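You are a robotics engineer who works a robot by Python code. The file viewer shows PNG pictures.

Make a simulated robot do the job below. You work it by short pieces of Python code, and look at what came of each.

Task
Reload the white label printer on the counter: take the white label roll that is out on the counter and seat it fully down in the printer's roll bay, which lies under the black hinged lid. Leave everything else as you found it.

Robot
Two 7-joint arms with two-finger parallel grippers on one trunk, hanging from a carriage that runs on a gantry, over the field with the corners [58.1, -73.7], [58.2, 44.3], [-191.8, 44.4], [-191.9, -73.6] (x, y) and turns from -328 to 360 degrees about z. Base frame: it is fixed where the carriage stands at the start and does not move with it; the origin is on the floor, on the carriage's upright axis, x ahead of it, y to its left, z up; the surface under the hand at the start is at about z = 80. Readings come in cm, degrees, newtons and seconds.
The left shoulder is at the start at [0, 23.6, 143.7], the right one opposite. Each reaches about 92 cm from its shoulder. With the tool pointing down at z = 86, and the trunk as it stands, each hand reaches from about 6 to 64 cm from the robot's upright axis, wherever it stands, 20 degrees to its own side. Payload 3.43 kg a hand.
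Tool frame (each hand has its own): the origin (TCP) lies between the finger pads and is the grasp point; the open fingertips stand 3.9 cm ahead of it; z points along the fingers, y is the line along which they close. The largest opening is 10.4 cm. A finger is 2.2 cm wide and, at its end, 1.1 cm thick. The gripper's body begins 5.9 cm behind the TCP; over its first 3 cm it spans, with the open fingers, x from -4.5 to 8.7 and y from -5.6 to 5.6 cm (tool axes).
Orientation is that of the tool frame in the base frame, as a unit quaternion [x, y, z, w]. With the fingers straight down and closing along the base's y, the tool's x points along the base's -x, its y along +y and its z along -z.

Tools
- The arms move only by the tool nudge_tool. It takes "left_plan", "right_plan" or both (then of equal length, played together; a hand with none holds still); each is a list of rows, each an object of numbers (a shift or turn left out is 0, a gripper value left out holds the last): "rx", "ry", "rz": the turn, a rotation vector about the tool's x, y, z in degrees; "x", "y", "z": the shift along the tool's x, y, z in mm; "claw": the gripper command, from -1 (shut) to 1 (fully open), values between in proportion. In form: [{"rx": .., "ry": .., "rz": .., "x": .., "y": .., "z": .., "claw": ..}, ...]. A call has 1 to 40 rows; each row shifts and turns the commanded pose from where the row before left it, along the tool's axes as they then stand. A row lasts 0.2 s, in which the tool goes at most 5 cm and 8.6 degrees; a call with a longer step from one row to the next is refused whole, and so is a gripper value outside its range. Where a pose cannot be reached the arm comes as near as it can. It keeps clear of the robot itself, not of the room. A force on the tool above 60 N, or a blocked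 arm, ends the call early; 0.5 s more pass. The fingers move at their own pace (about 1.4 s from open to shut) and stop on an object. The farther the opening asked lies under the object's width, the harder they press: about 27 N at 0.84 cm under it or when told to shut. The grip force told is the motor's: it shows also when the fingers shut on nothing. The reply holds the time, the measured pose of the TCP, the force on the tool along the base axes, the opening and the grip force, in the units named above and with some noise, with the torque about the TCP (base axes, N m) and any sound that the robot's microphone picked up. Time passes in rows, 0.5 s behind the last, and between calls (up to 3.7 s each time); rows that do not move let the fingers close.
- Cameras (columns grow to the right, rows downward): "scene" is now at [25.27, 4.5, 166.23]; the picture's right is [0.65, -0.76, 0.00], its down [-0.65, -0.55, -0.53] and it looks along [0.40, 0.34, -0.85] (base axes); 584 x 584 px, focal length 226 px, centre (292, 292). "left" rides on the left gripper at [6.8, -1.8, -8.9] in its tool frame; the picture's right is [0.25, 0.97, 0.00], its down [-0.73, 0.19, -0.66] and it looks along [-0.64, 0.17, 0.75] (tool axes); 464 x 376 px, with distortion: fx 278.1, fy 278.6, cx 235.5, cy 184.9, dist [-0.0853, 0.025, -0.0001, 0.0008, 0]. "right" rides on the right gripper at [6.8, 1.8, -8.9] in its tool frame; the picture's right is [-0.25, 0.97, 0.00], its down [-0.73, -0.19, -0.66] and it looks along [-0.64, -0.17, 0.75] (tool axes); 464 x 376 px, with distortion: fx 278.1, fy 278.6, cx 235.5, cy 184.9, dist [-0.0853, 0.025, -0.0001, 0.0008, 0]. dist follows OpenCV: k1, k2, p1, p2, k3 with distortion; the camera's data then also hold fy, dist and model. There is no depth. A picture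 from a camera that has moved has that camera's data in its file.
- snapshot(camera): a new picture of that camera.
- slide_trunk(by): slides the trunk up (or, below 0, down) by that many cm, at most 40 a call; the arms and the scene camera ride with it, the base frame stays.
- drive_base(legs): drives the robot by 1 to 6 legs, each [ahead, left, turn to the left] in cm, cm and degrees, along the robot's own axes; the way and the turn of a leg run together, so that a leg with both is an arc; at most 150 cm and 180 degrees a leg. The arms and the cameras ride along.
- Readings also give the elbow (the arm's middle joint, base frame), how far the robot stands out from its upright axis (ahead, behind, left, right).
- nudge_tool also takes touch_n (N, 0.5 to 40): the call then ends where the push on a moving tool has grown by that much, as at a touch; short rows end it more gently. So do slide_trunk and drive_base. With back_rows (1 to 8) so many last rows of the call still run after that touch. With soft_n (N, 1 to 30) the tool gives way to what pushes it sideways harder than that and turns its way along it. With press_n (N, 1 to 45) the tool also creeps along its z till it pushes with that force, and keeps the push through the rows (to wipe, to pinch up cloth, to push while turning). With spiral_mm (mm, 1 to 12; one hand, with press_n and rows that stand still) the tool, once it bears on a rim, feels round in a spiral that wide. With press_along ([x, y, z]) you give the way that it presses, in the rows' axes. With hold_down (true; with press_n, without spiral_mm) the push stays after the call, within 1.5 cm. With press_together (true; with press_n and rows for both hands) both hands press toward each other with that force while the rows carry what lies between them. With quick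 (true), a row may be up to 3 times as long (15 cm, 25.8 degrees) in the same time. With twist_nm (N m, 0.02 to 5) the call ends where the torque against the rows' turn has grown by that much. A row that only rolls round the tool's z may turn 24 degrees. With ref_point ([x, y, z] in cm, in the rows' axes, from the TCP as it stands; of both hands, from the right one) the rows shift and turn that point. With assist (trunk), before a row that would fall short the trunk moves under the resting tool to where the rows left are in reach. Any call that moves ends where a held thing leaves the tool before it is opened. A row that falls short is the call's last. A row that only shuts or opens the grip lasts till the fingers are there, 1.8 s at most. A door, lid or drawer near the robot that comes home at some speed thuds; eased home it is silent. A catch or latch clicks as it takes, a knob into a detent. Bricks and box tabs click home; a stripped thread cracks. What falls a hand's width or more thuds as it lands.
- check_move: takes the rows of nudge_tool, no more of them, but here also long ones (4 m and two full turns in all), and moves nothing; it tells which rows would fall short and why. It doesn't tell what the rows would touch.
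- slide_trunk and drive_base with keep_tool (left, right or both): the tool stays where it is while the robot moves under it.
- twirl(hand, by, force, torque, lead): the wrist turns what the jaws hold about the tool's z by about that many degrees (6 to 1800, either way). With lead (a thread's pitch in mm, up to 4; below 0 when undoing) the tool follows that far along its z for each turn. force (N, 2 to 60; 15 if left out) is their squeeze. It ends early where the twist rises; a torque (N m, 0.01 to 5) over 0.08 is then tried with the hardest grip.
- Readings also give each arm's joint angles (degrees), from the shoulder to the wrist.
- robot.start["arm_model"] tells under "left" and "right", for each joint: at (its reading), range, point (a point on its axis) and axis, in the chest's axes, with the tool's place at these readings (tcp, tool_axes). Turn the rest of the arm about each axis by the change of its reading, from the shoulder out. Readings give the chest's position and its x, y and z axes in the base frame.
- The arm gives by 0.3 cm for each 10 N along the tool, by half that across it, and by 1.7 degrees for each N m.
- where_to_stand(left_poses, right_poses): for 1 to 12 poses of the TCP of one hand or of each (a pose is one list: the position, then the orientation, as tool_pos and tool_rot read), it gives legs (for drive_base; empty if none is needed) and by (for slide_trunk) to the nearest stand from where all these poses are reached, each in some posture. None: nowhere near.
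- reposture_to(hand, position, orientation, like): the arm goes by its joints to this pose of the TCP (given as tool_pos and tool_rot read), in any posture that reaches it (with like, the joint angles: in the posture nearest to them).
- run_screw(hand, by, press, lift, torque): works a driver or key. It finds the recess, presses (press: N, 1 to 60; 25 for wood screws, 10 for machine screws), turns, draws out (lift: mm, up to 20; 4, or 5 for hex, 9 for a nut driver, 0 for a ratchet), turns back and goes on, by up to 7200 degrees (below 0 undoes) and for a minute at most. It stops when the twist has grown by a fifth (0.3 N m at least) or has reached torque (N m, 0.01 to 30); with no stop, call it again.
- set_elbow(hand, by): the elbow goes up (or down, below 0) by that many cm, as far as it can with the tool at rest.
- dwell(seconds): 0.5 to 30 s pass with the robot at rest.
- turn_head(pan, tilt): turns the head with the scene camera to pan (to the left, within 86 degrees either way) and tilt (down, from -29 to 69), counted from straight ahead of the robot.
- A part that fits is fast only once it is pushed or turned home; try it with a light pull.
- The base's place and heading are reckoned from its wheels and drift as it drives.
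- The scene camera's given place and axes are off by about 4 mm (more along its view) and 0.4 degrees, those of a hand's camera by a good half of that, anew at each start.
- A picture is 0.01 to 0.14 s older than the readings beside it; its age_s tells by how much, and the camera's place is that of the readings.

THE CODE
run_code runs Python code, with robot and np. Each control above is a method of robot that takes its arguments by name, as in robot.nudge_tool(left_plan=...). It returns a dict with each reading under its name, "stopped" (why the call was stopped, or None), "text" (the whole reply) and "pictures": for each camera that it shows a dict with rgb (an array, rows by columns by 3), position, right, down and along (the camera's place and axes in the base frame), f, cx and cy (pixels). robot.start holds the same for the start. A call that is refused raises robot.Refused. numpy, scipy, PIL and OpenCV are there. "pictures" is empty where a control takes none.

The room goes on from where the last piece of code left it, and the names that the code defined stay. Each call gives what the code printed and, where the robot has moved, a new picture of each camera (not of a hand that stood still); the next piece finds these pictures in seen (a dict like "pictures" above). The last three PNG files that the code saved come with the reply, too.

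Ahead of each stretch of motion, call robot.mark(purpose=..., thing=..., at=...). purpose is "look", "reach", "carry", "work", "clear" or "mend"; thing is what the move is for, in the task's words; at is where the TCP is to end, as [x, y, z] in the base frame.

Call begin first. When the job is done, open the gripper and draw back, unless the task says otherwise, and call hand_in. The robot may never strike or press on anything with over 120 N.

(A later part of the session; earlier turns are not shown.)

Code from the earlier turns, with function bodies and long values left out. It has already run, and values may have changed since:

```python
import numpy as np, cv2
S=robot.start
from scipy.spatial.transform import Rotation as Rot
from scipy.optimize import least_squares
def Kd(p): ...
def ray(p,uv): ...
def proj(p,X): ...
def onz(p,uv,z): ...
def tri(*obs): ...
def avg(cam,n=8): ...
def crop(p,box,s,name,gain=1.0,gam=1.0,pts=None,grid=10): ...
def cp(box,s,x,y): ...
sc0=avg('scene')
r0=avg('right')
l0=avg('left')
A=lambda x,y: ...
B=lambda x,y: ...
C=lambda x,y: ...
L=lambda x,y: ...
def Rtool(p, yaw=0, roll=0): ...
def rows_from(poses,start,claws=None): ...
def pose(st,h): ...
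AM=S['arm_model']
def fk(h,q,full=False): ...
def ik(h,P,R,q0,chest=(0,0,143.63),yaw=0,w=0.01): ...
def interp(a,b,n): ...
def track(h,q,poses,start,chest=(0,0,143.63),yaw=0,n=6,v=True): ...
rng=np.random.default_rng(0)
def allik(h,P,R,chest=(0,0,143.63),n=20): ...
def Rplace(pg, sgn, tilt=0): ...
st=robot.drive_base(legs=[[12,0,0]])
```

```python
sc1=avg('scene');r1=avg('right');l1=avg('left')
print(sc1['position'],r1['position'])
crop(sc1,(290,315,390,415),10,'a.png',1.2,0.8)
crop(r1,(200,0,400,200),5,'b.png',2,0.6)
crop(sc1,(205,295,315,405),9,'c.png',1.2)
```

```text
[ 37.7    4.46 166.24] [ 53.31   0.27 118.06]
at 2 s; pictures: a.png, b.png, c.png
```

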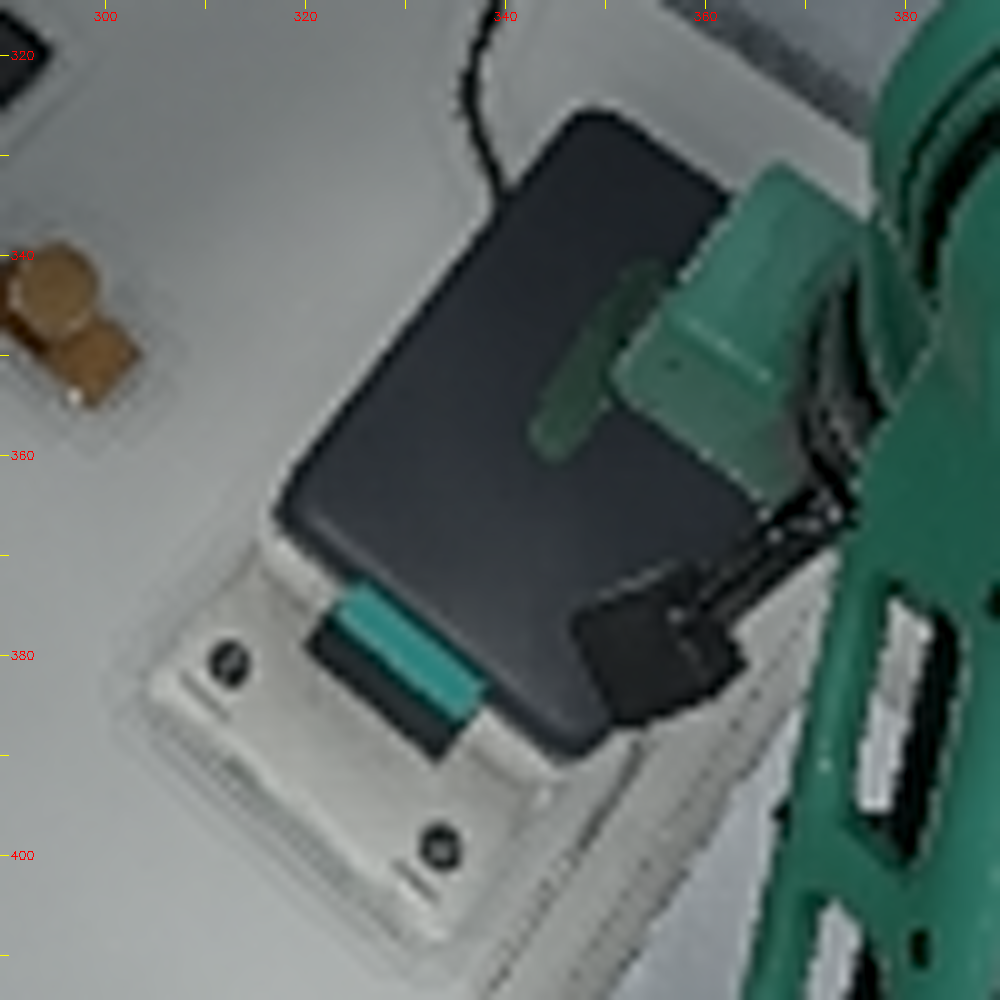

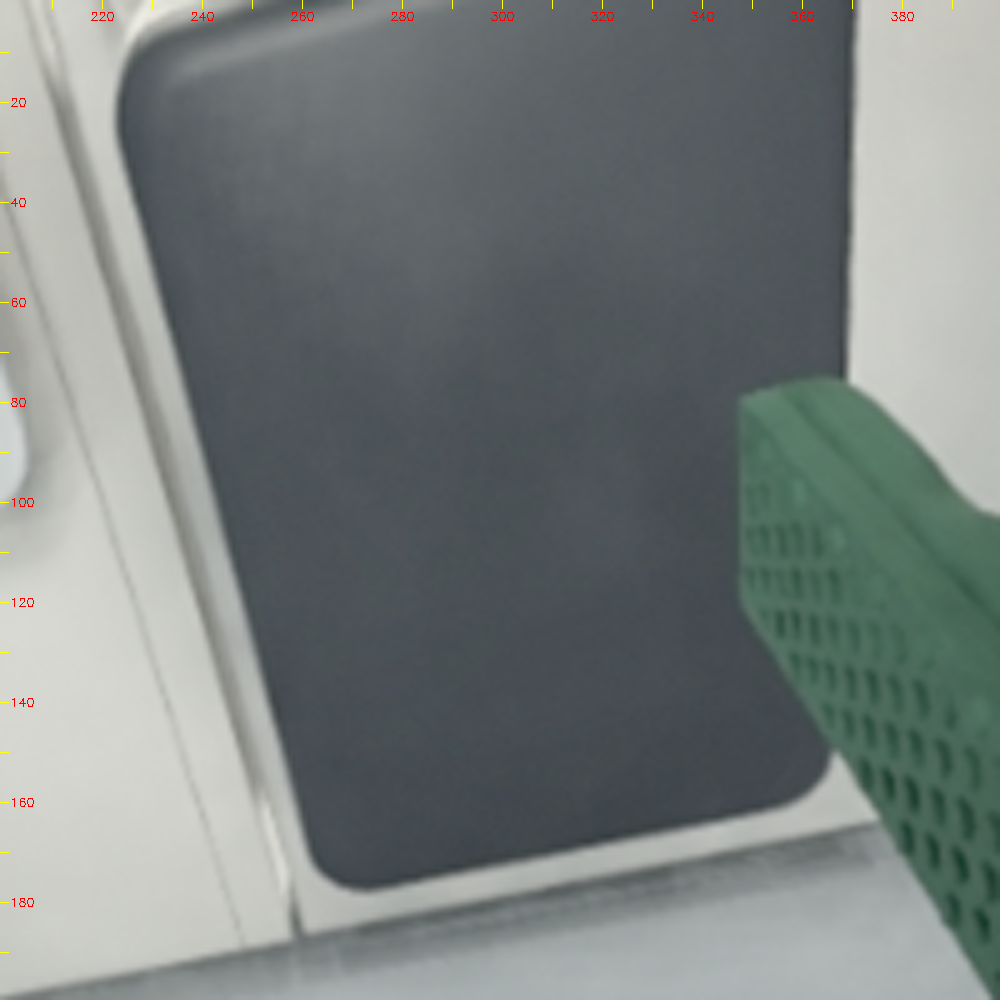

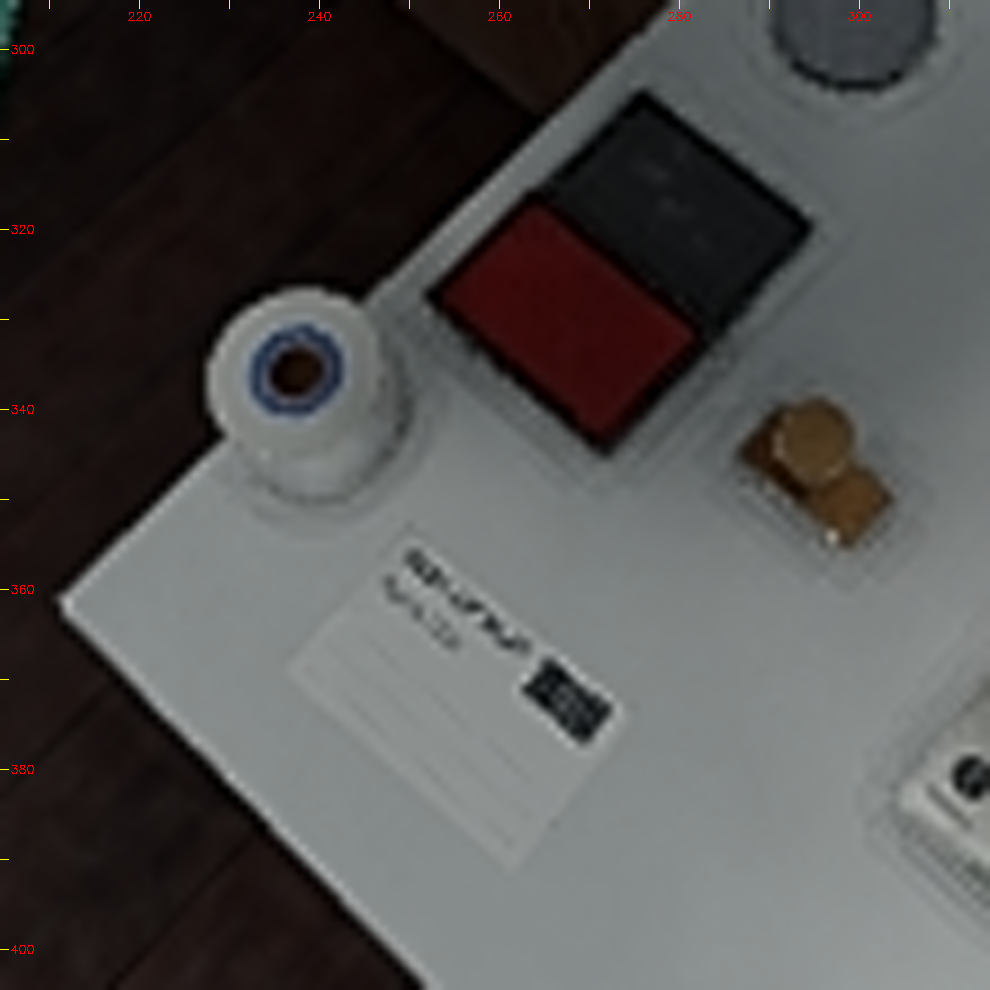

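```python
A1=lambda x,y:cp((290,315),10,x,y); B1=lambda x,y:cp((200,0),5,x,y); C1=lambda x,y:cp((205,295),9,x,y)
print('power',tri((sc0,A(239,640)),(r0,B(550,254)),(sc1,A1(229,663))))
print('print',tri((sc0,A(444,800)),(r0,B(186,343)),(sc1,A1(440,848))))
print('tabFL',tri((r0,B(556,480)),(sc1,A1(334,610))))
print('tabFR',tri((r0,B(314,534)),(sc1,A1(462,724))))
print('tabBL',tri((r0,B(560,540)),(sc1,A1(358,581))))
print('tabBR',tri((r0,B(322,594)),(sc1,A1(489,688))))
print('slot L',tri((r0,B(528,380)),(sc1,A1(304,647)),(sc0,A(321,612))))
print('slot R',tri((r0,B(281,440)),(sc1,A1(440,762))))
print('lid BR',tri((r0,B(300,1138)),(r1,B1(328,878))))
print('lid BL',tri((r0,B(700,1078)),(r1,B1(815,788))))
print('lid FR highlight',tri((r0,B(215,642)),(r1,B1(172,82))))
print('roll',tri((sc0,C(349,367)),(l0,L(487,142)),(sc1,C1(296,370))))
print('counter corner',tri((sc0,C(68,638)),(sc1,C1(58,602))))
print('seam at wall',tri((r0,B(258,1103)),(r1,B1(297,936))))
for z in [91,92,93]:
    print(z,onz(r1,B1(560,850),z).round(2),onz(r0,B(500,1123),z).round(2))
```

```text
power (array([53.98,  8.86, 82.82]), [array([-0.1,  0.3]), array([0.5, 0.3]), array([ 0.2, -0.1])])
print (array([53.84, -0.16, 83.25]), [array([0.2, 0.6]), array([ 2.1, -0.1]), array([ 0.3, -0. ])])
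tabFL (array([55.9 ,  6.85, 90.5 ]), [array([ 0.3, -0.3]), array([0.1, 0. ])])
tabFR (array([55.66,  1.68, 90.9 ]), [array([ 1.3, -0.7]), array([0.5, 0.2])])
tabBL (array([56.98,  6.75, 91.13]), [array([ 0.6, -0.5]), array([0.2, 0. ])])
tabBR (array([57.02,  1.64, 91.15]), [array([ 1.4, -0.7]), array([0.5, 0.2])])
slot L (array([55.05,  7.04, 87.45]), [array([0.1, 0.9]), array([ 0.1, -0.1]), array([-0.3,  0.3])])
slot R (array([55.17,  1.46, 87.  ]), [array([ 0.9, -0.6]), array([0.4, 0.1])])
lid BR (array([74.52, -1.71, 92.18]), [array([ 0.7, -0.1]), array([-0.8,  0.2])])
lid BL (array([74.47,  9.74, 92.49]), [array([-0.2, -0. ]), array([0.3, 0. ])])
lid FR highlight (array([57.34, -0.97, 91.71]), [array([ 0.5, -0.1]), array([-0.6,  0.2])])
roll (array([47.68, 39.61, 86.22]), [array([-0.1,  0.1]), array([0.1, 1.5]), array([-0.1,  0.2])])
counter corner (array([35.13, 42.68, 79.3 ]), [array([-0., -0.]), array([ 0., -0.])])
seam at wall (array([85.45, -3.92, 81.63]), [array([ 0.1, -0. ]), array([-0.1,  0. ])])
91 [76.05  4.06 91.  ] [76.96  4.25 91.  ]
92 [75.21  3.92 92.  ] [75.64  4.1  92.  ]
93 [74.37  3.78 93.  ] [74.31  3.95 93.  ]
at 2 s; pictures: none, as the robot has not moved
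```

```python
def chest(st): return np.array(st['chest position'],float)
def jpath(h,q0,q1,n,ch,start,end):
    out=[]
    P0,R0=fk(h,q0);P1,R1=fk(h,q1)
    e0=start[0]-(P0+ch);e1=np.array(end[0])-(P1+ch)
    for s in np.arange(1,n+1)/n:
        u=0.5*s+0.5*(3*s*s-2*s**3)
        P,R=fk(h,q0+(q1-q0)*u); out.append((P+ch+e0*(1-u)+e1*u,Rot.from_matrix(R)))
    out[-1]=(np.array(end[0],float),end[1])
    return out
def stats(rows):
    return len(rows),max(np.linalg.norm([r['x'],r['y'],r['z']]) for r in rows),max(np.linalg.norm([r['rx'],r['ry'],r['rz']]) for r in rows)
ch=chest(st);qR=np.array(st['right_joint angles'])
goal=(np.array([48.8,4.15,94.2]),Rtool(35,0,180))
q1,e=ik('right',*goal,[-50,-15,15,90,120,75,34],ch);print(q1.round(0),e)
path=jpath('right',qR,q1,30,ch,pose(st,'right'),goal)
for P,R in path[::2]: print(P.round(1),(P+R.apply([0,0,3.9])).round(1),(P+R.apply([6.8,1.8,-8.9])).round(1))
rows=rows_from(path,pose(st,'right'),list(np.linspace(0.9,-1,30)));print(stats(rows))
print(robot.check_move(right_plan=rows)['text'])
```

```text
[-56. -21.  13.  95. 109.  72.  51.] 0.00011222906890562572
[ 59.9  -1.7 108.8] [ 59.9  -1.7 104.9] [ 52.9  -0.  117.6]
[ 59.3  -1.9 107.5] [ 59.4  -2.2 103.6] [ 52.   -0.7 116.1]
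[ 58.6  -2.2 106. ] [ 58.9  -2.7 102.1] [ 51.1  -1.5 114.4]
[ 57.9  -2.4 104.4] [ 58.4  -3.2 100.6] [ 50.2  -2.5 112.7]
[ 57.3  -2.6 102.9] [58.  -3.7 99.2] [ 49.5  -3.6 111.1]
[ 56.6  -2.7 101.4] [57.6 -3.9 97.8] [ 49.1  -4.5 109.7]
[ 56.   -2.6 100.1] [57.3 -3.9 96.6] [ 48.9  -5.2 108.6]
[55.4 -2.3 98.9] [57.  -3.6 95.7] [ 49.   -5.4 107.7]
[54.8 -1.7 97.9] [56.7 -3.  94.8] [ 49.   -5.2 107. ]
[54.  -0.9 97. ] [56.3 -2.1 94.1] [ 49.   -4.5 106.6]
[53.2  0.1 96.3] [55.7 -1.  93.6] [ 48.8  -3.4 106.2]
[52.2  1.1 95.7] [55.   0.3 93.1] [ 48.3  -2.  105.9]
[51.2  2.1 95.1] [54.2  1.6 92.7] [ 47.6  -0.6 105.6]
[50.1  3.  94.7] [53.2  2.7 92.3] [ 46.7   0.8 105.3]
[49.2  3.8 94.3] [52.4  3.7 92.1] [ 45.8   1.9 105. ]
(30, np.float64(8.683528681999332), np.float64(7.579504170555247))
every row is in reach
at 2 s; pictures: scene
```

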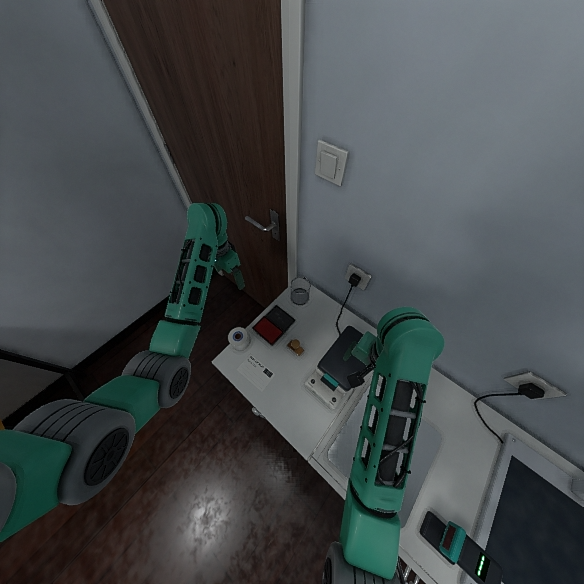

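```python
def bez(pts,n,ease=0.5):
    pts=np.array(pts,float);out=[]
    for s in np.arange(1,n+1)/n:
        u=(1-ease)*s+ease*(3*s*s-2*s**3);q=pts.copy()
        while len(q)>1:q=q[:-1]*(1-u)+q[1:]*u
        out.append(q[0])
    return out
P0=pose(st,'right')[0]
pos=bez([P0,[53,0.5,106],[46,4.15,98.5],goal[0]],30)
path2=[(p,r) for p,(_,r) in zip(pos,path)]
rows=rows_from(path2,pose(st,'right'),list(np.linspace(0.9,-1,30)));print(stats(rows))
c=robot.check_move(right_plan=rows)['text'];print(c)
if 'every row is in reach' in c:
    robot.mark(purpose="reach",thing="tab of the black hinged lid",at=[48.8,4.15,94.2])
    st=robot.nudge_tool(right_plan=rows);print(st['text'])
    cmdR=goal
```

```text
(30, np.float64(10.043205123924167), np.float64(7.579504170555247))
every row is in reach
clock: 8.0
left_tool_pos: [58.22, 50.05, 105.46]
left_tool_rot: [0.002, 1.0, 0.0, 0.0]
left_force: [0.1, -0.3, -0.2]
left_wrist_torque: [-0.02, 0.01, 0.03]
left_grip_width: 10.41
left_grasp_force: 0.0
left_joint angles: [30.1, 18.0, 12.5, 81.3, 121.3, 146.1, 91.2]
left_elbow: [26.92, 31.62, 116.36]
right_tool_pos: [48.92, 4.09, 94.09]
right_tool_rot: [0.887, -0.001, 0.461, 0.001]
right_force: [0.8, 0.2, 0.6]
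right_wrist_torque: [-0.04, -0.02, 0.01]
right_grip_width: 0.0
right_grasp_force: 26.3
right_joint angles: [-55.9, -13.4, -0.6, 102.2, 109.4, 72.4, 50.2]
right_elbow: [10.33, -27.06, 111.34]
right joints allow a turn about the tool's z of: [120.0, -220.0]
trunk travel left (down, up): [-45.0, 19.0]
robot x, y, heading: [12.59, -0.16, -0.4]
stands out: [50.9, 9.9, 56.7, 34.8]
chest position: [12.53, 0.06, 143.67]
chest axes: [[1.0, -0.0015, 0.0001], [0.0015, 1.0, 0.0002], [-0.0001, -0.0002, 1.0]]
head pan, tilt: [40.5, 58.2]
at 8 s; pictures: scene, right
```

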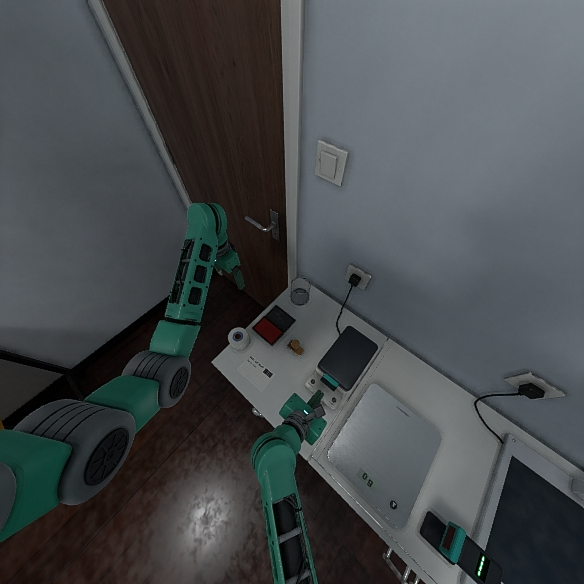

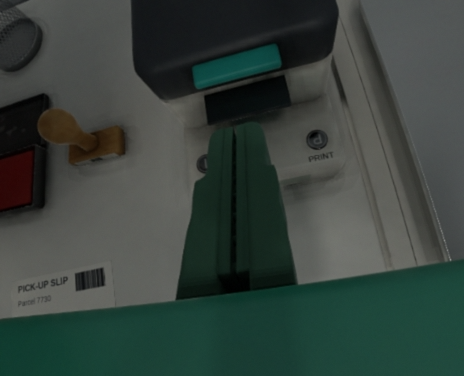

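```python
r2=avg('right');sc2=avg('scene')
print(r2['position'])
crop(r2,(120,0,360,200),5,'a.png',2,0.6)
crop(sc2,(295,315,395,435),9,'b.png',1.2,0.7)
```

```text
[ 45.45   2.26 104.62]
at 8 s; pictures: a.png, b.png
```

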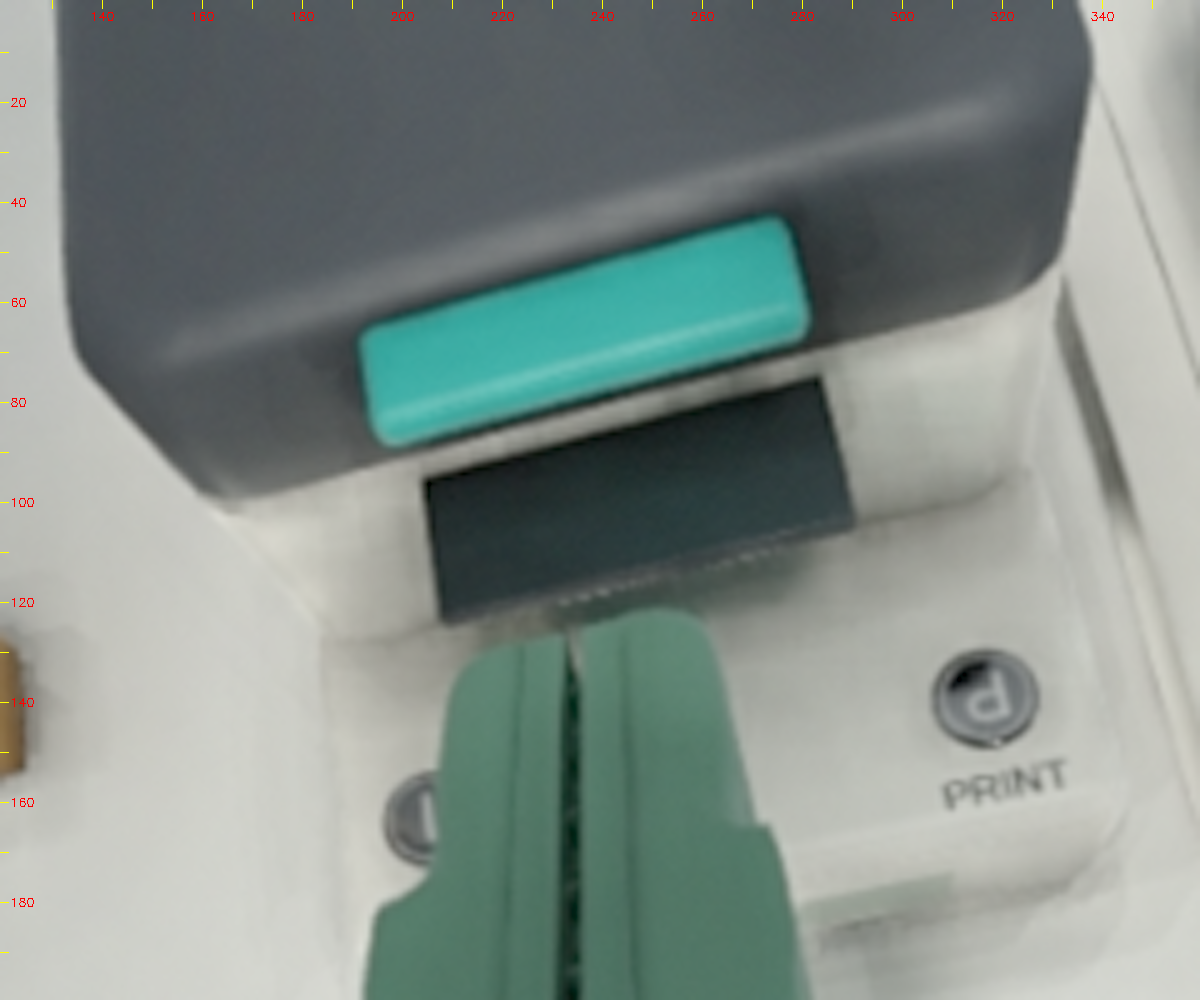

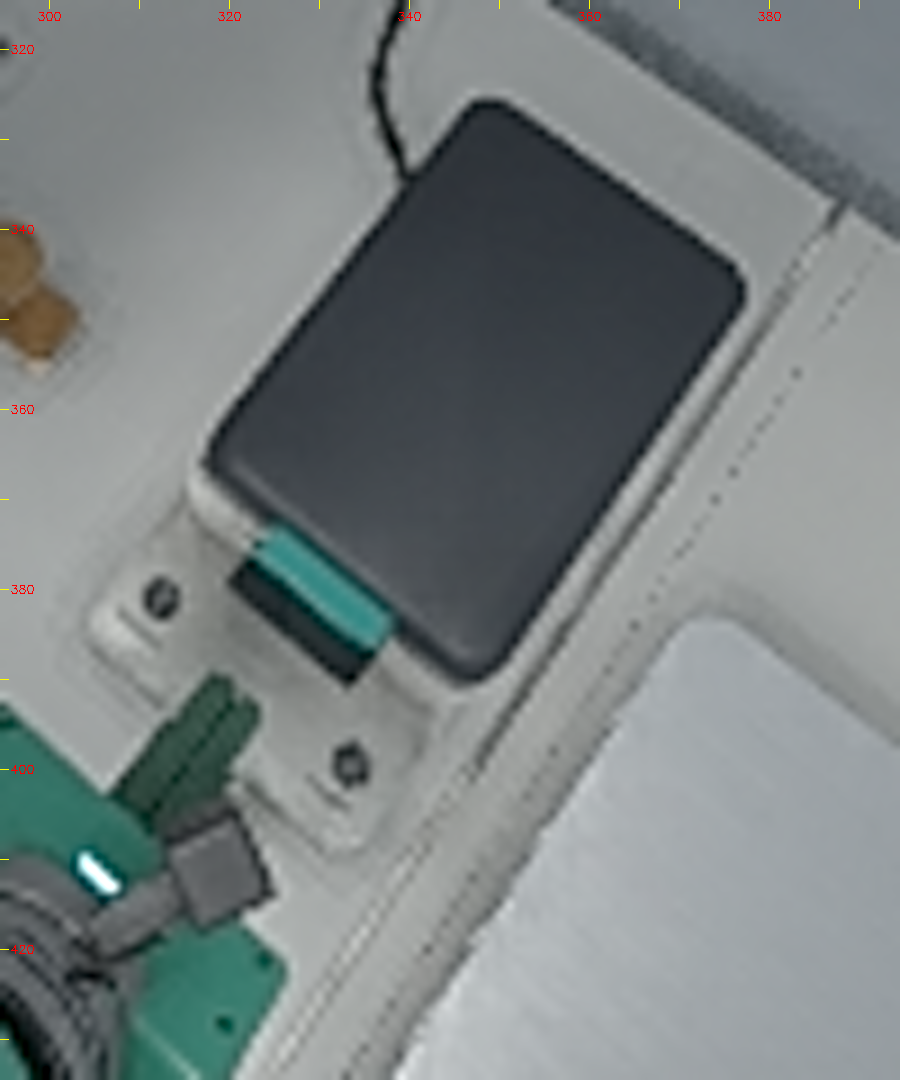

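```python
B2=lambda x,y:cp((120,0),5,x,y); A2=lambda x,y:cp((295,315),9,x,y)
def ony(p,uv,y):
    o,r=ray(p,uv); return (o+r*(y-o[1])/r[1]).round(2)
def onx(p,uv,x):
    o,r=ray(p,uv); return (o+r*(x-o[0])/r[0]).round(2)
print('print btn',tri((r0,B(186,343)),(r2,B2(985,698)),(sc1,A1(440,848))))
print('print btn r only',tri((r0,B(186,343)),(r2,B2(985,698))))
print('stamp',tri((r0,cp((200,0),4,966,356)),(r2,(57,126))))
print('lip L front',tri((r0,B(528,380)),(r2,B2(441,624)),(sc1,A1(304,647))))
print('lip R front',tri((r0,B(281,440)),(r2,B2(856,526)),(sc1,A1(440,762))))
print('tab BL',tri((r0,B(560,545)),(r2,B2(358,330)),(sc1,A1(358,581))))
print('tab BR',tri((r0,B(322,596)),(r2,B2(785,210)),(sc1,A1(489,688))))
print('tab FL low',tri((r0,B(556,478)),(r2,B2(378,451)),(sc1,A1(334,610))))
print('tab FR low',tri((r0,B(314,532)),(r2,B2(813,336)),(sc1,A1(462,724))))
for x in [55.5,56,56.5,57]:
    print(x,'tab root',onx(r2,B2(570,268),x),'tab hl',onx(r2,B2(590,360),x),'tab low',onx(r2,B2(595,394),x),'rim',onx(r2,B2(610,410),x),'liproot',onx(r2,B2(424,480),x),onx(r2,B2(820,376),x))
P,R=pose(st,'right')
# fingertip in the tool frame
o,r=ray(r2,B2(575,627));o=R.inv().apply(o-P);r=R.inv().apply(r)
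for x in [0.7,0.9,1.1]: print(o+r*(x-o[0])/r[0])
for uv in [B2(448,700),B2(722,660)]:
    o,r=ray(r2,uv);o=R.inv().apply(o-P);r=R.inv().apply(r);print(o+r*(1.1-o[0])/r[0])
```

```text
print btn (array([53.27, -0.42, 84.52]), [array([-0.3, -0.3]), array([-6.6, -2.3]), array([0.6, 1.5])])
print btn r only (array([51.92, -0.34, 87.8 ]), [array([-0.4, -1.5]), array([-0.6, -2.5])])
stamp (array([60.18, 22.48, 84.41]), [array([ 0.1, -0.3]), array([ 0. , -0.3])])
lip L front (array([55.32,  7.06, 86.35]), [array([-1.9, -0.6]), array([-3.3, -0.1]), array([ 0.2, -0.1])])
lip R front (array([54.97,  1.2 , 87.29]), [array([-1.3, -0.6]), array([-8.2, -1.1]), array([0.8, 1.1])])
tab BL (array([57.22,  6.64, 90.66]), [array([-1.5, -1.4]), array([-5.2,  0.7]), array([ 0.8, -0. ])])
tab BR (array([56.97,  1.42, 91.14]), [array([-0.7, -1.1]), array([-7.8, -0.3]), array([1. , 0.8])])
tab FL low (array([56.2 ,  6.83, 89.6 ]), [array([-1.9, -1. ]), array([-4.4,  0.3]), array([ 0.4, -0.1])])
tab FR low (array([55.65,  1.45, 90.62]), [array([-1.2, -1.1]), array([-8.8, -0.9]), array([0.9, 0.9])])
55.5 tab root [55.5   3.39 92.69] tab hl [55.5   3.5  91.14] tab low [55.5   3.57 90.5 ] rim [55.5   3.46 90.11] liproot [55.5   5.96 89.66] [55.5   0.92 89.75]
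56 tab root [56.    3.45 92.09] tab hl [56.    3.56 90.47] tab low [56.    3.63 89.79] rim [56.    3.52 89.39] liproot [56.    6.15 88.92] [56.    0.86 89.01]
56.5 tab root [56.5  3.5 91.5] tab hl [56.5   3.62 89.8 ] tab low [56.5   3.7  89.09] rim [56.5   3.58 88.67] liproot [56.5   6.33 88.18] [56.5   0.79 88.27]
57 tab root [57.    3.56 90.91] tab hl [57.    3.68 89.12] tab low [57.    3.76 88.39] rim [57.    3.64 87.95] liproot [57.    6.52 87.43] [57.    0.72 87.53]
[0.7        0.24627841 2.21114183]
[0.9        0.30035425 1.83656826]
[1.1        0.35443009 1.46199469]
[ 1.1        -0.70324269  0.74910033]
[1.1        1.51994241 0.42451034]
at 8 s; pictures: none, as the robot has not moved
```

```python
crop(r2,(0,0,160,330),4,'a.png',2,0.6)
crop(r0,(0,0,464,270),3,'b.png',2,0.7)
crop(r1,(0,0,464,270),3,'c.png',2,0.7)
```

```text
at 8 s; pictures: a.png, b.png, c.png
```

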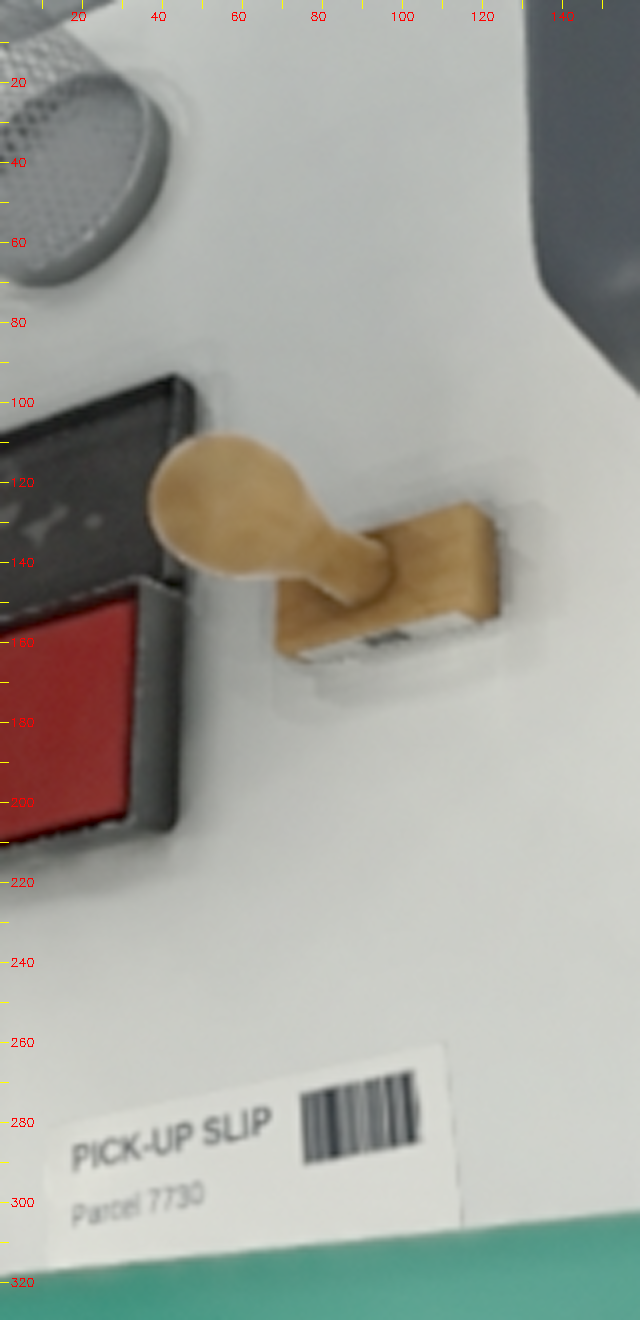

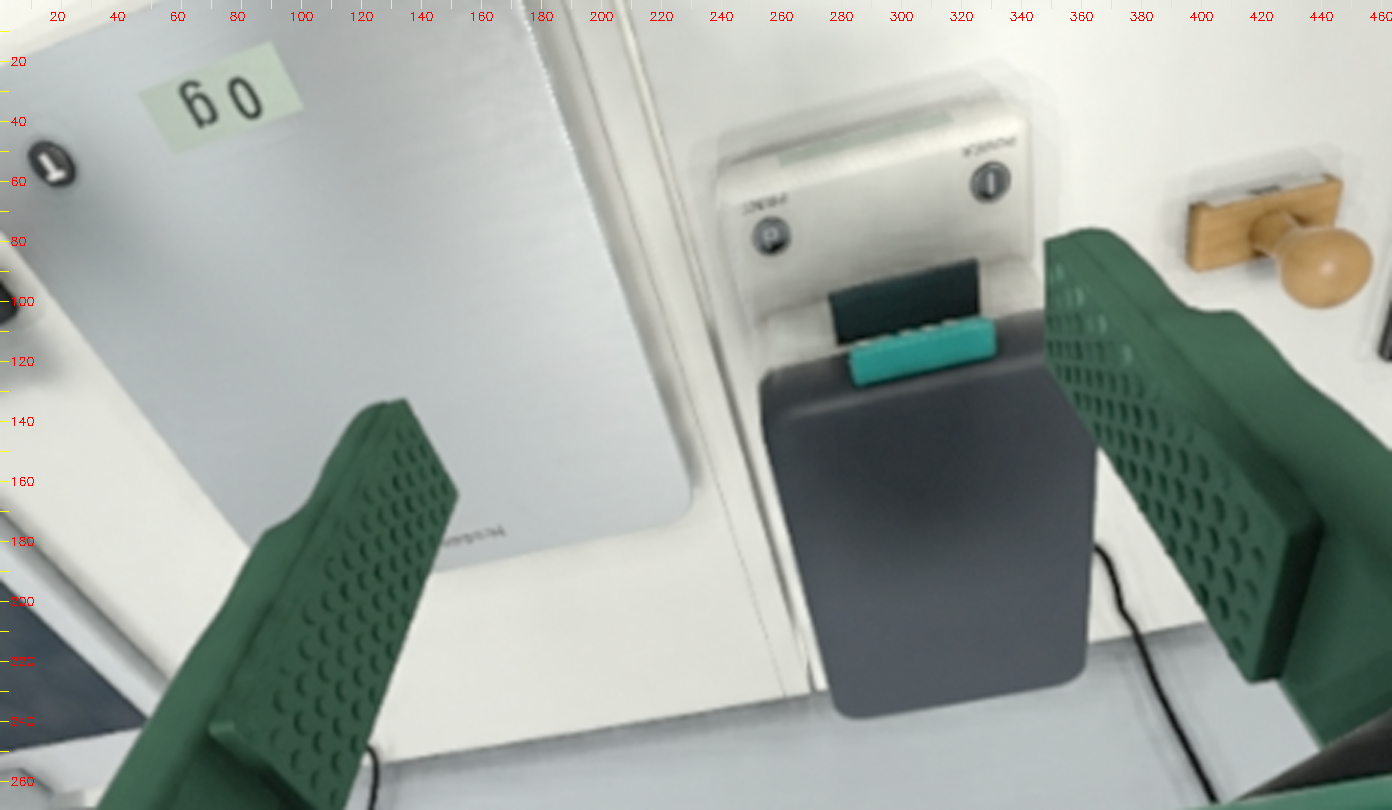

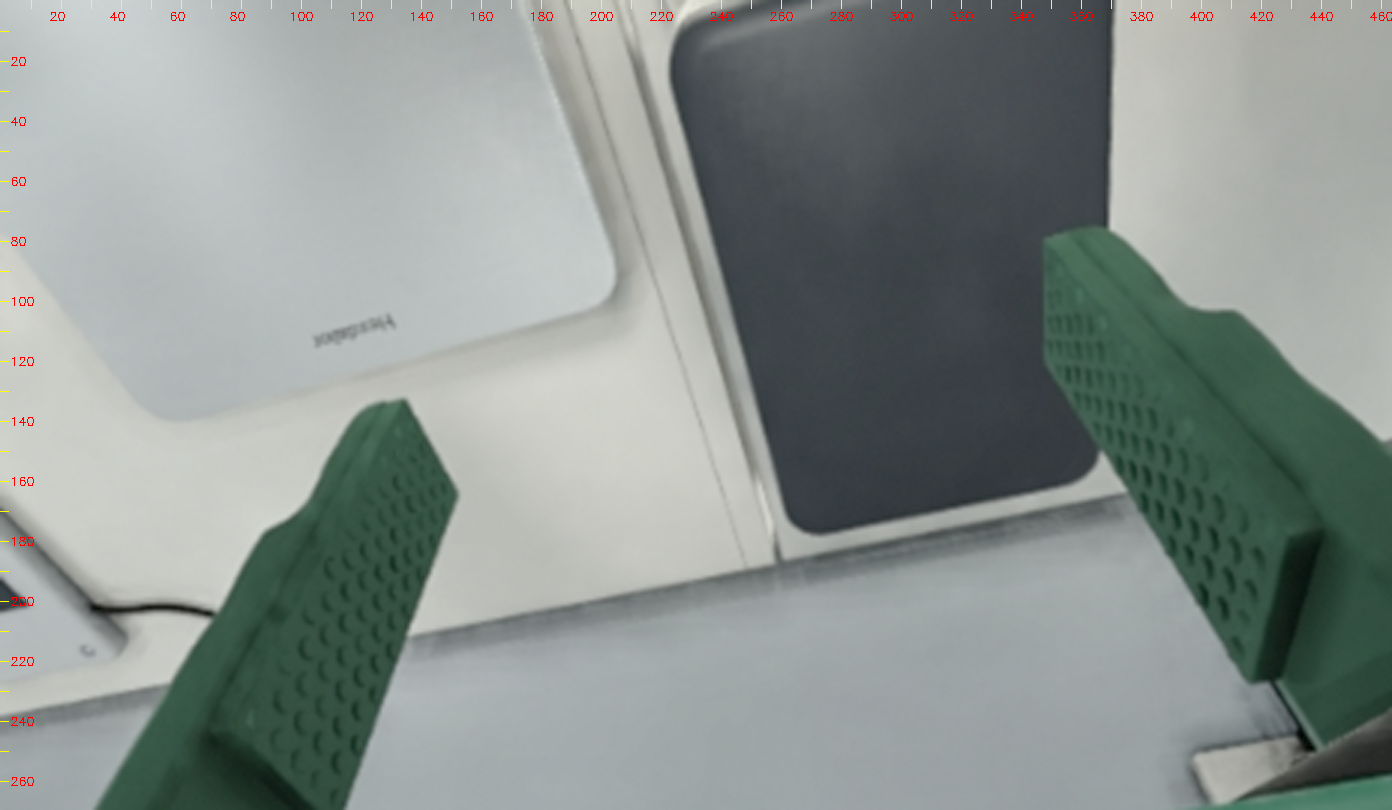

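```python
crop(sc2,(300,320,460,540),5,'a.png',1.3,0.8)
crop(l1,(0,0,232,260),4,'b.png',1.5,0.7)
crop(l0,(0,0,232,260),4,'c.png',1.3,0.8)
```

```text
at 8 s; pictures: a.png, b.png, c.png
```

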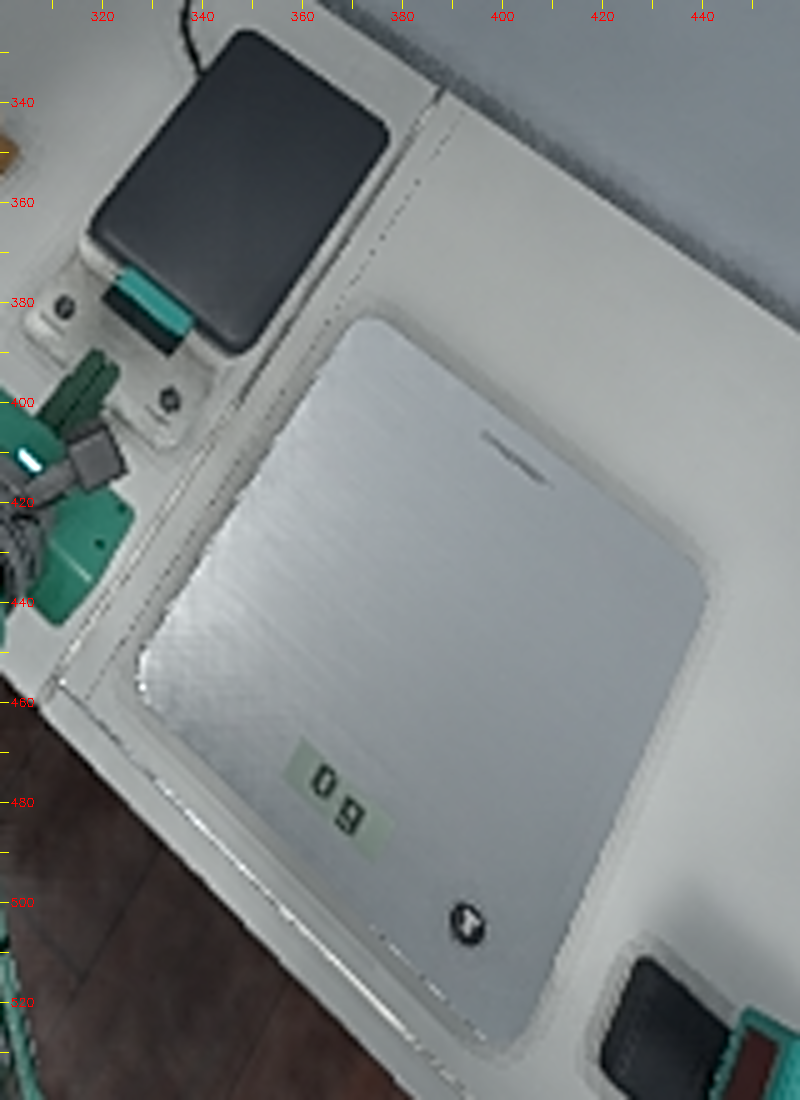

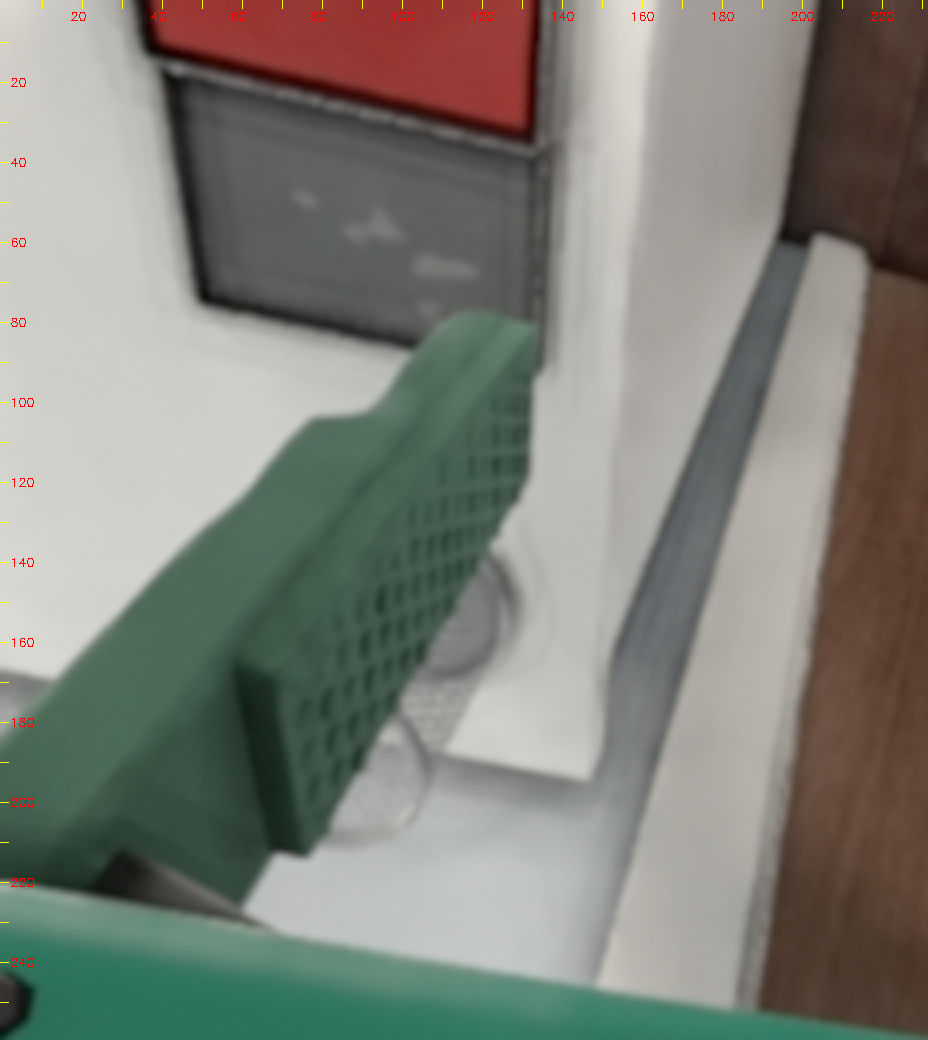

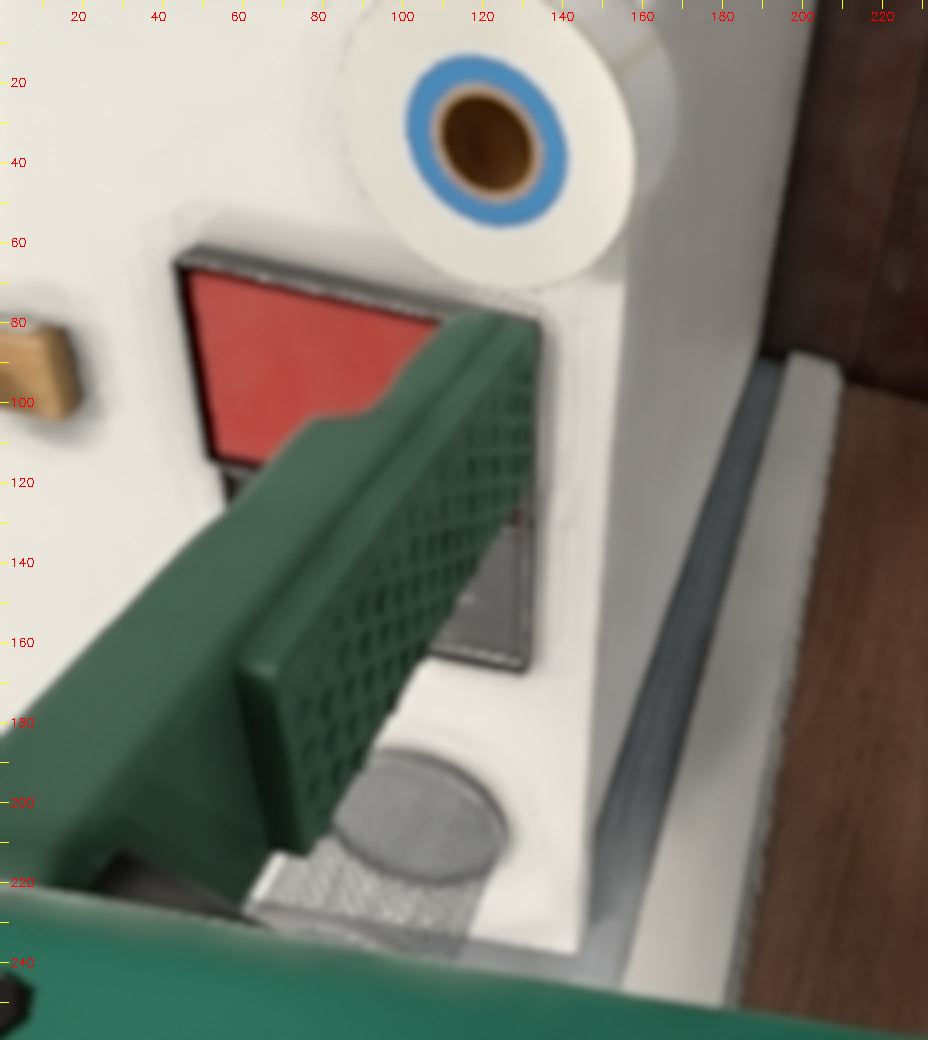

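```python
F3=lambda x,y:cp((0,0),3,x,y); A5=lambda x,y:cp((300,320),5,x,y)
views={'sc0':(sc0,'s',0),'sc1':(sc1,'s',1),'sc2':(sc2,'s',1),'r0':(r0,'r',0),'r1':(r1,'r',1),'r2':(r2,'r',1),'l0':(l0,'l',0),'l1':(l1,'l',1)}
obs={
'print':dict(sc0=A(444,800),r0=B(186,343),sc1=A1(440,848),r2=B2(985,698),sc2=A2(350,766)),
'power':dict(sc0=A(239,640),r0=B(550,254),sc1=A1(229,663),sc2=A2(161,598)),
'knob':dict(sc0=A(68,296),r0=F3(1325,268),sc1=A1(58,288),r2=L(226,505)),
'stampmark':dict(r0=F3(1265,190),r2=L(388,638)),
'lipL':dict(r0=B(528,380),r2=B2(441,624),sc1=A1(304,647),sc0=A(321,612)),
'lipR':dict(r0=B(281,440),r2=B2(856,526),sc1=A1(440,762)),
'tabBL':dict(r0=B(560,545),r2=B2(358,330),sc1=A1(358,581)),
'tabBR':dict(r0=B(322,596),r2=B2(785,210),sc1=A1(489,688)),
'tabFL':dict(r0=B(556,478),r2=B2(378,451),sc1=A1(334,610)),
'tabFR':dict(r0=B(314,532),r2=B2(813,336),sc1=A1(462,724)),
'roll':dict(sc0=C(349,367),l0=L(487,142),sc1=C1(296,370)),
'redFR':dict(sc0=C(694,462),l0=L(188,270),sc1=C1(602,444),r2=L(124,815)),
'redBR':dict(sc0=C(799,343),l0=L(218,457),sc1=C1(698,335),r2=L(136,598),l1=L(157,50)),
'inkBR':dict(sc0=C(925,224),sc1=C1(812,228),r2=L(174,376),l1=L(200,303)),
'inkBL':dict(sc0=C(720,70),sc1=C1(643,90),l0=L(528,670)),
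'dot':dict(sc0=C(794,238),r2=L(94,521),l1=L(304,198)),
'bar':dict(sc0=C(665,743),sc1=C1(567,702),r2=L(360,1117)),
'T':dict(r0=F3(51,163),sc2=A5(467,923)),
'zero':dict(r0=F3(245,98),sc2=A5(324,780)),
'H':dict(r0=F3(502,531),r1=F3(392,322),sc2=A5(484,434)),
'seam':dict(r0=B(258,1103),r1=B1(297,936),sc2=A5(443,90)),
'cBL':dict(l0=L(578,952),l1=L(590,779)),
'cFL':dict(sc0=C(68,638),sc1=C1(58,602)),
}
def corr(p,c,base=None):
    Rc=np.stack([p['right'],p['down'],p['along']],1)
    q=dict(p);pos=p['position']+Rc@c[:3];Rn=Rc@Rot.from_rotvec(np.radians(c[3:6])).as_matrix()
    if base is not None:
        Y=Rot.from_euler('z',base[2],degrees=True).as_matrix();pos=Y@pos+[base[0],base[1],0];Rn=Y@Rn
    q['position']=pos;q['right'],q['down'],q['along']=Rn.T
    return q
def BA(views,obs,extra=None):
    names=list(obs);X0=np.array([tri(*[(views[v][0],uv) for v,uv in obs[n].items()])[0] for n in names])
    vn=list(views)
    def unpack(x):
        c=dict(s=x[0:6],r=x[6:12],l=x[12:18]);b=x[18:21];pv=x[21:21+6*len(vn)].reshape(-1,6)
        V={v:corr(p,c[k]+pv[i],b if g==0 else None) for i,(v,(p,k,g)) in enumerate(views.items())}
        return c,b,pv,V,dict(zip(names,x[21+6*len(vn):].reshape(-1,3)))
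    def f(x):
        c,b,pv,V,X=unpack(x);r=[]
        for n in names:
            for v,uv in obs[n].items(): r+=list((proj(V[v],X[n])[0]-uv)/(0.35 if v[0]=='s' else 0.7))
        r+=list(c['s']/[.4,.4,.6,.4,.4,.4])+list(c['r']/[.25,.25,.35,.25,.25,.25])+list(c['l']/[.25,.25,.35,.25,.25,.25])+list(b/[.15,.15,.15])+list((pv/[.05,.05,.05,.05,.05,.05]).ravel())
        if extra: r+=extra(X)
        return np.array(r)
    s=least_squares(f,np.r_[np.zeros(21+6*len(vn)),X0.ravel()],loss='soft_l1',f_scale=2)
    c,b,pv,V,X=unpack(s.x)
    print({k:v.round(2) for k,v in c.items()},b.round(2),s.cost)
    for n in names: print(n,X[n].round(2),{v:(proj(V[v],X[n])[0]-uv).round(1).tolist() for v,uv in obs[n].items()})
    return c,V,X
def ex(X):
    return [(X[a][2]-X[b][2])/.05 for a,b in [('print','power'),('lipL','lipR'),('tabBL','tabBR'),('tabFL','tabFR'),('redFR','redBR'),('inkBR','inkBL'),('cBL','cFL'),('bar','cFL'),('zero','H')]]
cal,V,X=BA(views,obs,ex)
```

```text
{'s': array([ 0.07, -0.02, -0.04, -0.44,  0.03, -0.27]), 'r': array([-0.21, -0.21,  0.41, -0.02, -0.03,  0.03]), 'l': array([ 0.03, -0.05, -0.54,  0.03, -0.1 ,  0.17])} [-0.07  0.   -0.01] 19.105754870592246
print [53.37 -0.62 83.97] {'sc0': [0.2, 0.2], 'r0': [0.1, 0.2], 'sc1': [0.0, -0.1], 'r2': [-0.0, 0.5], 'sc2': [0.1, -0.2]}
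power [53.35  8.2  83.97] {'sc0': [0.2, -0.1], 'r0': [0.3, 0.0], 'sc1': [0.0, 0.1], 'sc2': [-0.0, 0.1]}
knob [59.11 20.87 86.07] {'sc0': [-0.1, 0.3], 'r0': [0.0, 0.3], 'sc1': [-0.1, -0.1], 'r2': [0.0, -0.0]}
stampmark [58.03 21.39 79.97] {'r0': [0.0, 0.1], 'r2': [0.0, 0.0]}
lipL [54.54  6.55 88.  ] {'r0': [-0.2, 0.5], 'r2': [0.3, -0.0], 'sc1': [-0.3, -0.0], 'sc0': [-0.4, -0.0]}
lipR [54.55  1.03 87.99] {'r0': [-0.1, 0.1], 'r2': [-0.2, -0.1], 'sc1': [-0.1, 0.3]}
tabBL [56.65  6.26 91.38] {'r0': [-0.2, -0.5], 'r2': [-0.1, -0.1], 'sc1': [0.2, -0.1]}
tabBR [56.69  1.27 91.37] {'r0': [0.7, -0.2], 'r2': [0.3, -0.0], 'sc1': [0.1, -0.1]}
tabFL [55.46  6.37 90.76] {'r0': [-0.4, -0.2], 'r2': [-0.2, -0.3], 'sc1': [-0.2, 0.1]}
tabFR [55.46  1.26 90.76] {'r0': [-0.3, -0.2], 'r2': [-0.1, 0.1], 'sc1': [0.2, -0.1]}
roll [47.34 39.18 85.59] {'sc0': [-0.1, -0.0], 'l0': [-0.0, 0.1], 'sc1': [0.0, 0.2]}
redFR [54.25 28.77 81.26] {'sc0': [-0.1, -0.5], 'l0': [-0.3, -0.4], 'sc1': [-0.1, -0.3], 'r2': [0.4, -0.0]}
redBR [60.6  28.81 81.25] {'sc0': [0.1, -0.3], 'l0': [0.3, -0.6], 'sc1': [0.1, -0.0], 'r2': [-0.2, -0.5], 'l1': [-0.0, -0.4]}
inkBR [68.01 28.51 80.66] {'sc0': [-0.1, -0.1], 'sc1': [0.1, -0.0], 'r2': [0.1, 0.3], 'l1': [-0.1, 0.2]}
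inkBL [68.1  39.21 80.65] {'sc0': [-0.1, 0.3], 'sc1': [-0.1, 0.2], 'l0': [0.1, 0.9]}
dot [64.22 31.91 80.16] {'sc0': [0.2, 0.5], 'r2': [-0.3, 0.3], 'l1': [0.1, 0.4]}
bar [45.7  22.74 79.78] {'sc0': [-0.0, 0.1], 'sc1': [0.1, -0.1], 'r2': [0.0, 0.0]}
T [ 42.72 -28.04  83.37] {'r0': [0.0, 0.1], 'sc2': [-0.0, 0.0]}
zero [ 42.94 -18.82  83.53] {'r0': [-0.2, 0.1], 'sc2': [-0.1, -0.1]}
H [ 65.26 -17.58  83.53] {'r0': [1.2, -0.2], 'r1': [-0.3, -0.2], 'sc2': [0.3, 0.1]}
seam [86.55 -4.35 80.18] {'r0': [-0.2, -0.3], 'r1': [-0.1, 0.6], 'sc2': [-0.2, -0.0]}
cBL [86.52 41.52 79.78] {'l0': [-0.2, -0.2], 'l1': [0.2, 0.1]}
cFL [34.62 41.68 79.78] {'sc0': [0.1, -0.2], 'sc1': [-0.1, 0.1]}
at 8 s; pictures: none, as the robot has not moved
```

```python
def toolray(p,uv,P,R):
    o,r=ray(p,uv);return R.inv().apply(o-P),R.inv().apply(r)
P0,R0=pose(S,'right');r0c=corr(r0,cal['r'])
for n,uv,y in [('R tip near',F3(1045,240),5.2),('R tip far',F3(1045,362),5.2),('L tip near',F3(405,400),-5.2),('L tip far',F3(458,493),-5.2),('R rear near',F3(1290,535),5.2),('R rear far',F3(1252,682),5.2),('L rear near',F3(228,730),-5.2)]:
    o,r=toolray(r0c,uv,P0,R0);print(n,(o+r*(y-o[1])/r[1]).round(2))
P,R=pose(st,'right');r2c=corr(r2,cal['r'])
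for uv in [B2(566,633),B2(584,626),B2(448,700),B2(722,660)]:
    o,r=toolray(r2c,uv,P,R);print([(o+r*(x-o[0])/r[0]).round(2) for x in [0.5,0.8,1.1]])
crop(r2,(160,100,320,320),5,'a.png',3,0.7)
crop(V['sc2'],(295,375,345,425),20,'b.png',1.3,0.7,pts=[P+R.apply(v) for v in [[1.1,0,3.9],[1.1,0,2],[1.1,0,0],[0,0,-5.9],[6.8,1.8,-8.9]]])
for x in [56.67]:
    print('rim',onx(V['r2'],B2(610,410),x),'liproot',onx(V['r2'],B2(424,480),x),onx(V['r2'],B2(820,376),x),'tab hl',onx(V['r2'],B2(590,360),55.5))
```

```text
R tip near [1.08 5.2  3.71]
R tip far [-1.03  5.2   3.76]
L tip near [ 1.07 -5.2   3.51]
L tip far [-0.95 -5.2   3.54]
R rear near [ 1.11  5.2  -3.19]
R rear far [-0.86  5.2  -3.21]
L rear near [ 1.14 -5.2  -3.29]
[array([ 0.5 , -0.11,  2.85]), array([ 0.8 , -0.03,  2.29]), array([1.1 , 0.06, 1.73])]
[array([0.5 , 0.06, 2.9 ]), array([0.8 , 0.13, 2.34]), array([1.1 , 0.21, 1.78])]
[array([ 0.5 , -1.19,  2.14]), array([ 0.8 , -1.05,  1.62]), array([ 1.1 , -0.91,  1.1 ])]
[array([0.5 , 1.25, 1.78]), array([0.8 , 1.27, 1.28]), array([1.1 , 1.29, 0.77])]
rim [56.67  3.8  88.6 ] liproot [56.67  6.51 88.12] [56.67  1.05 88.21] tab hl [55.5   3.69 91.28]
at 8 s; pictures: a.png, b.png
```

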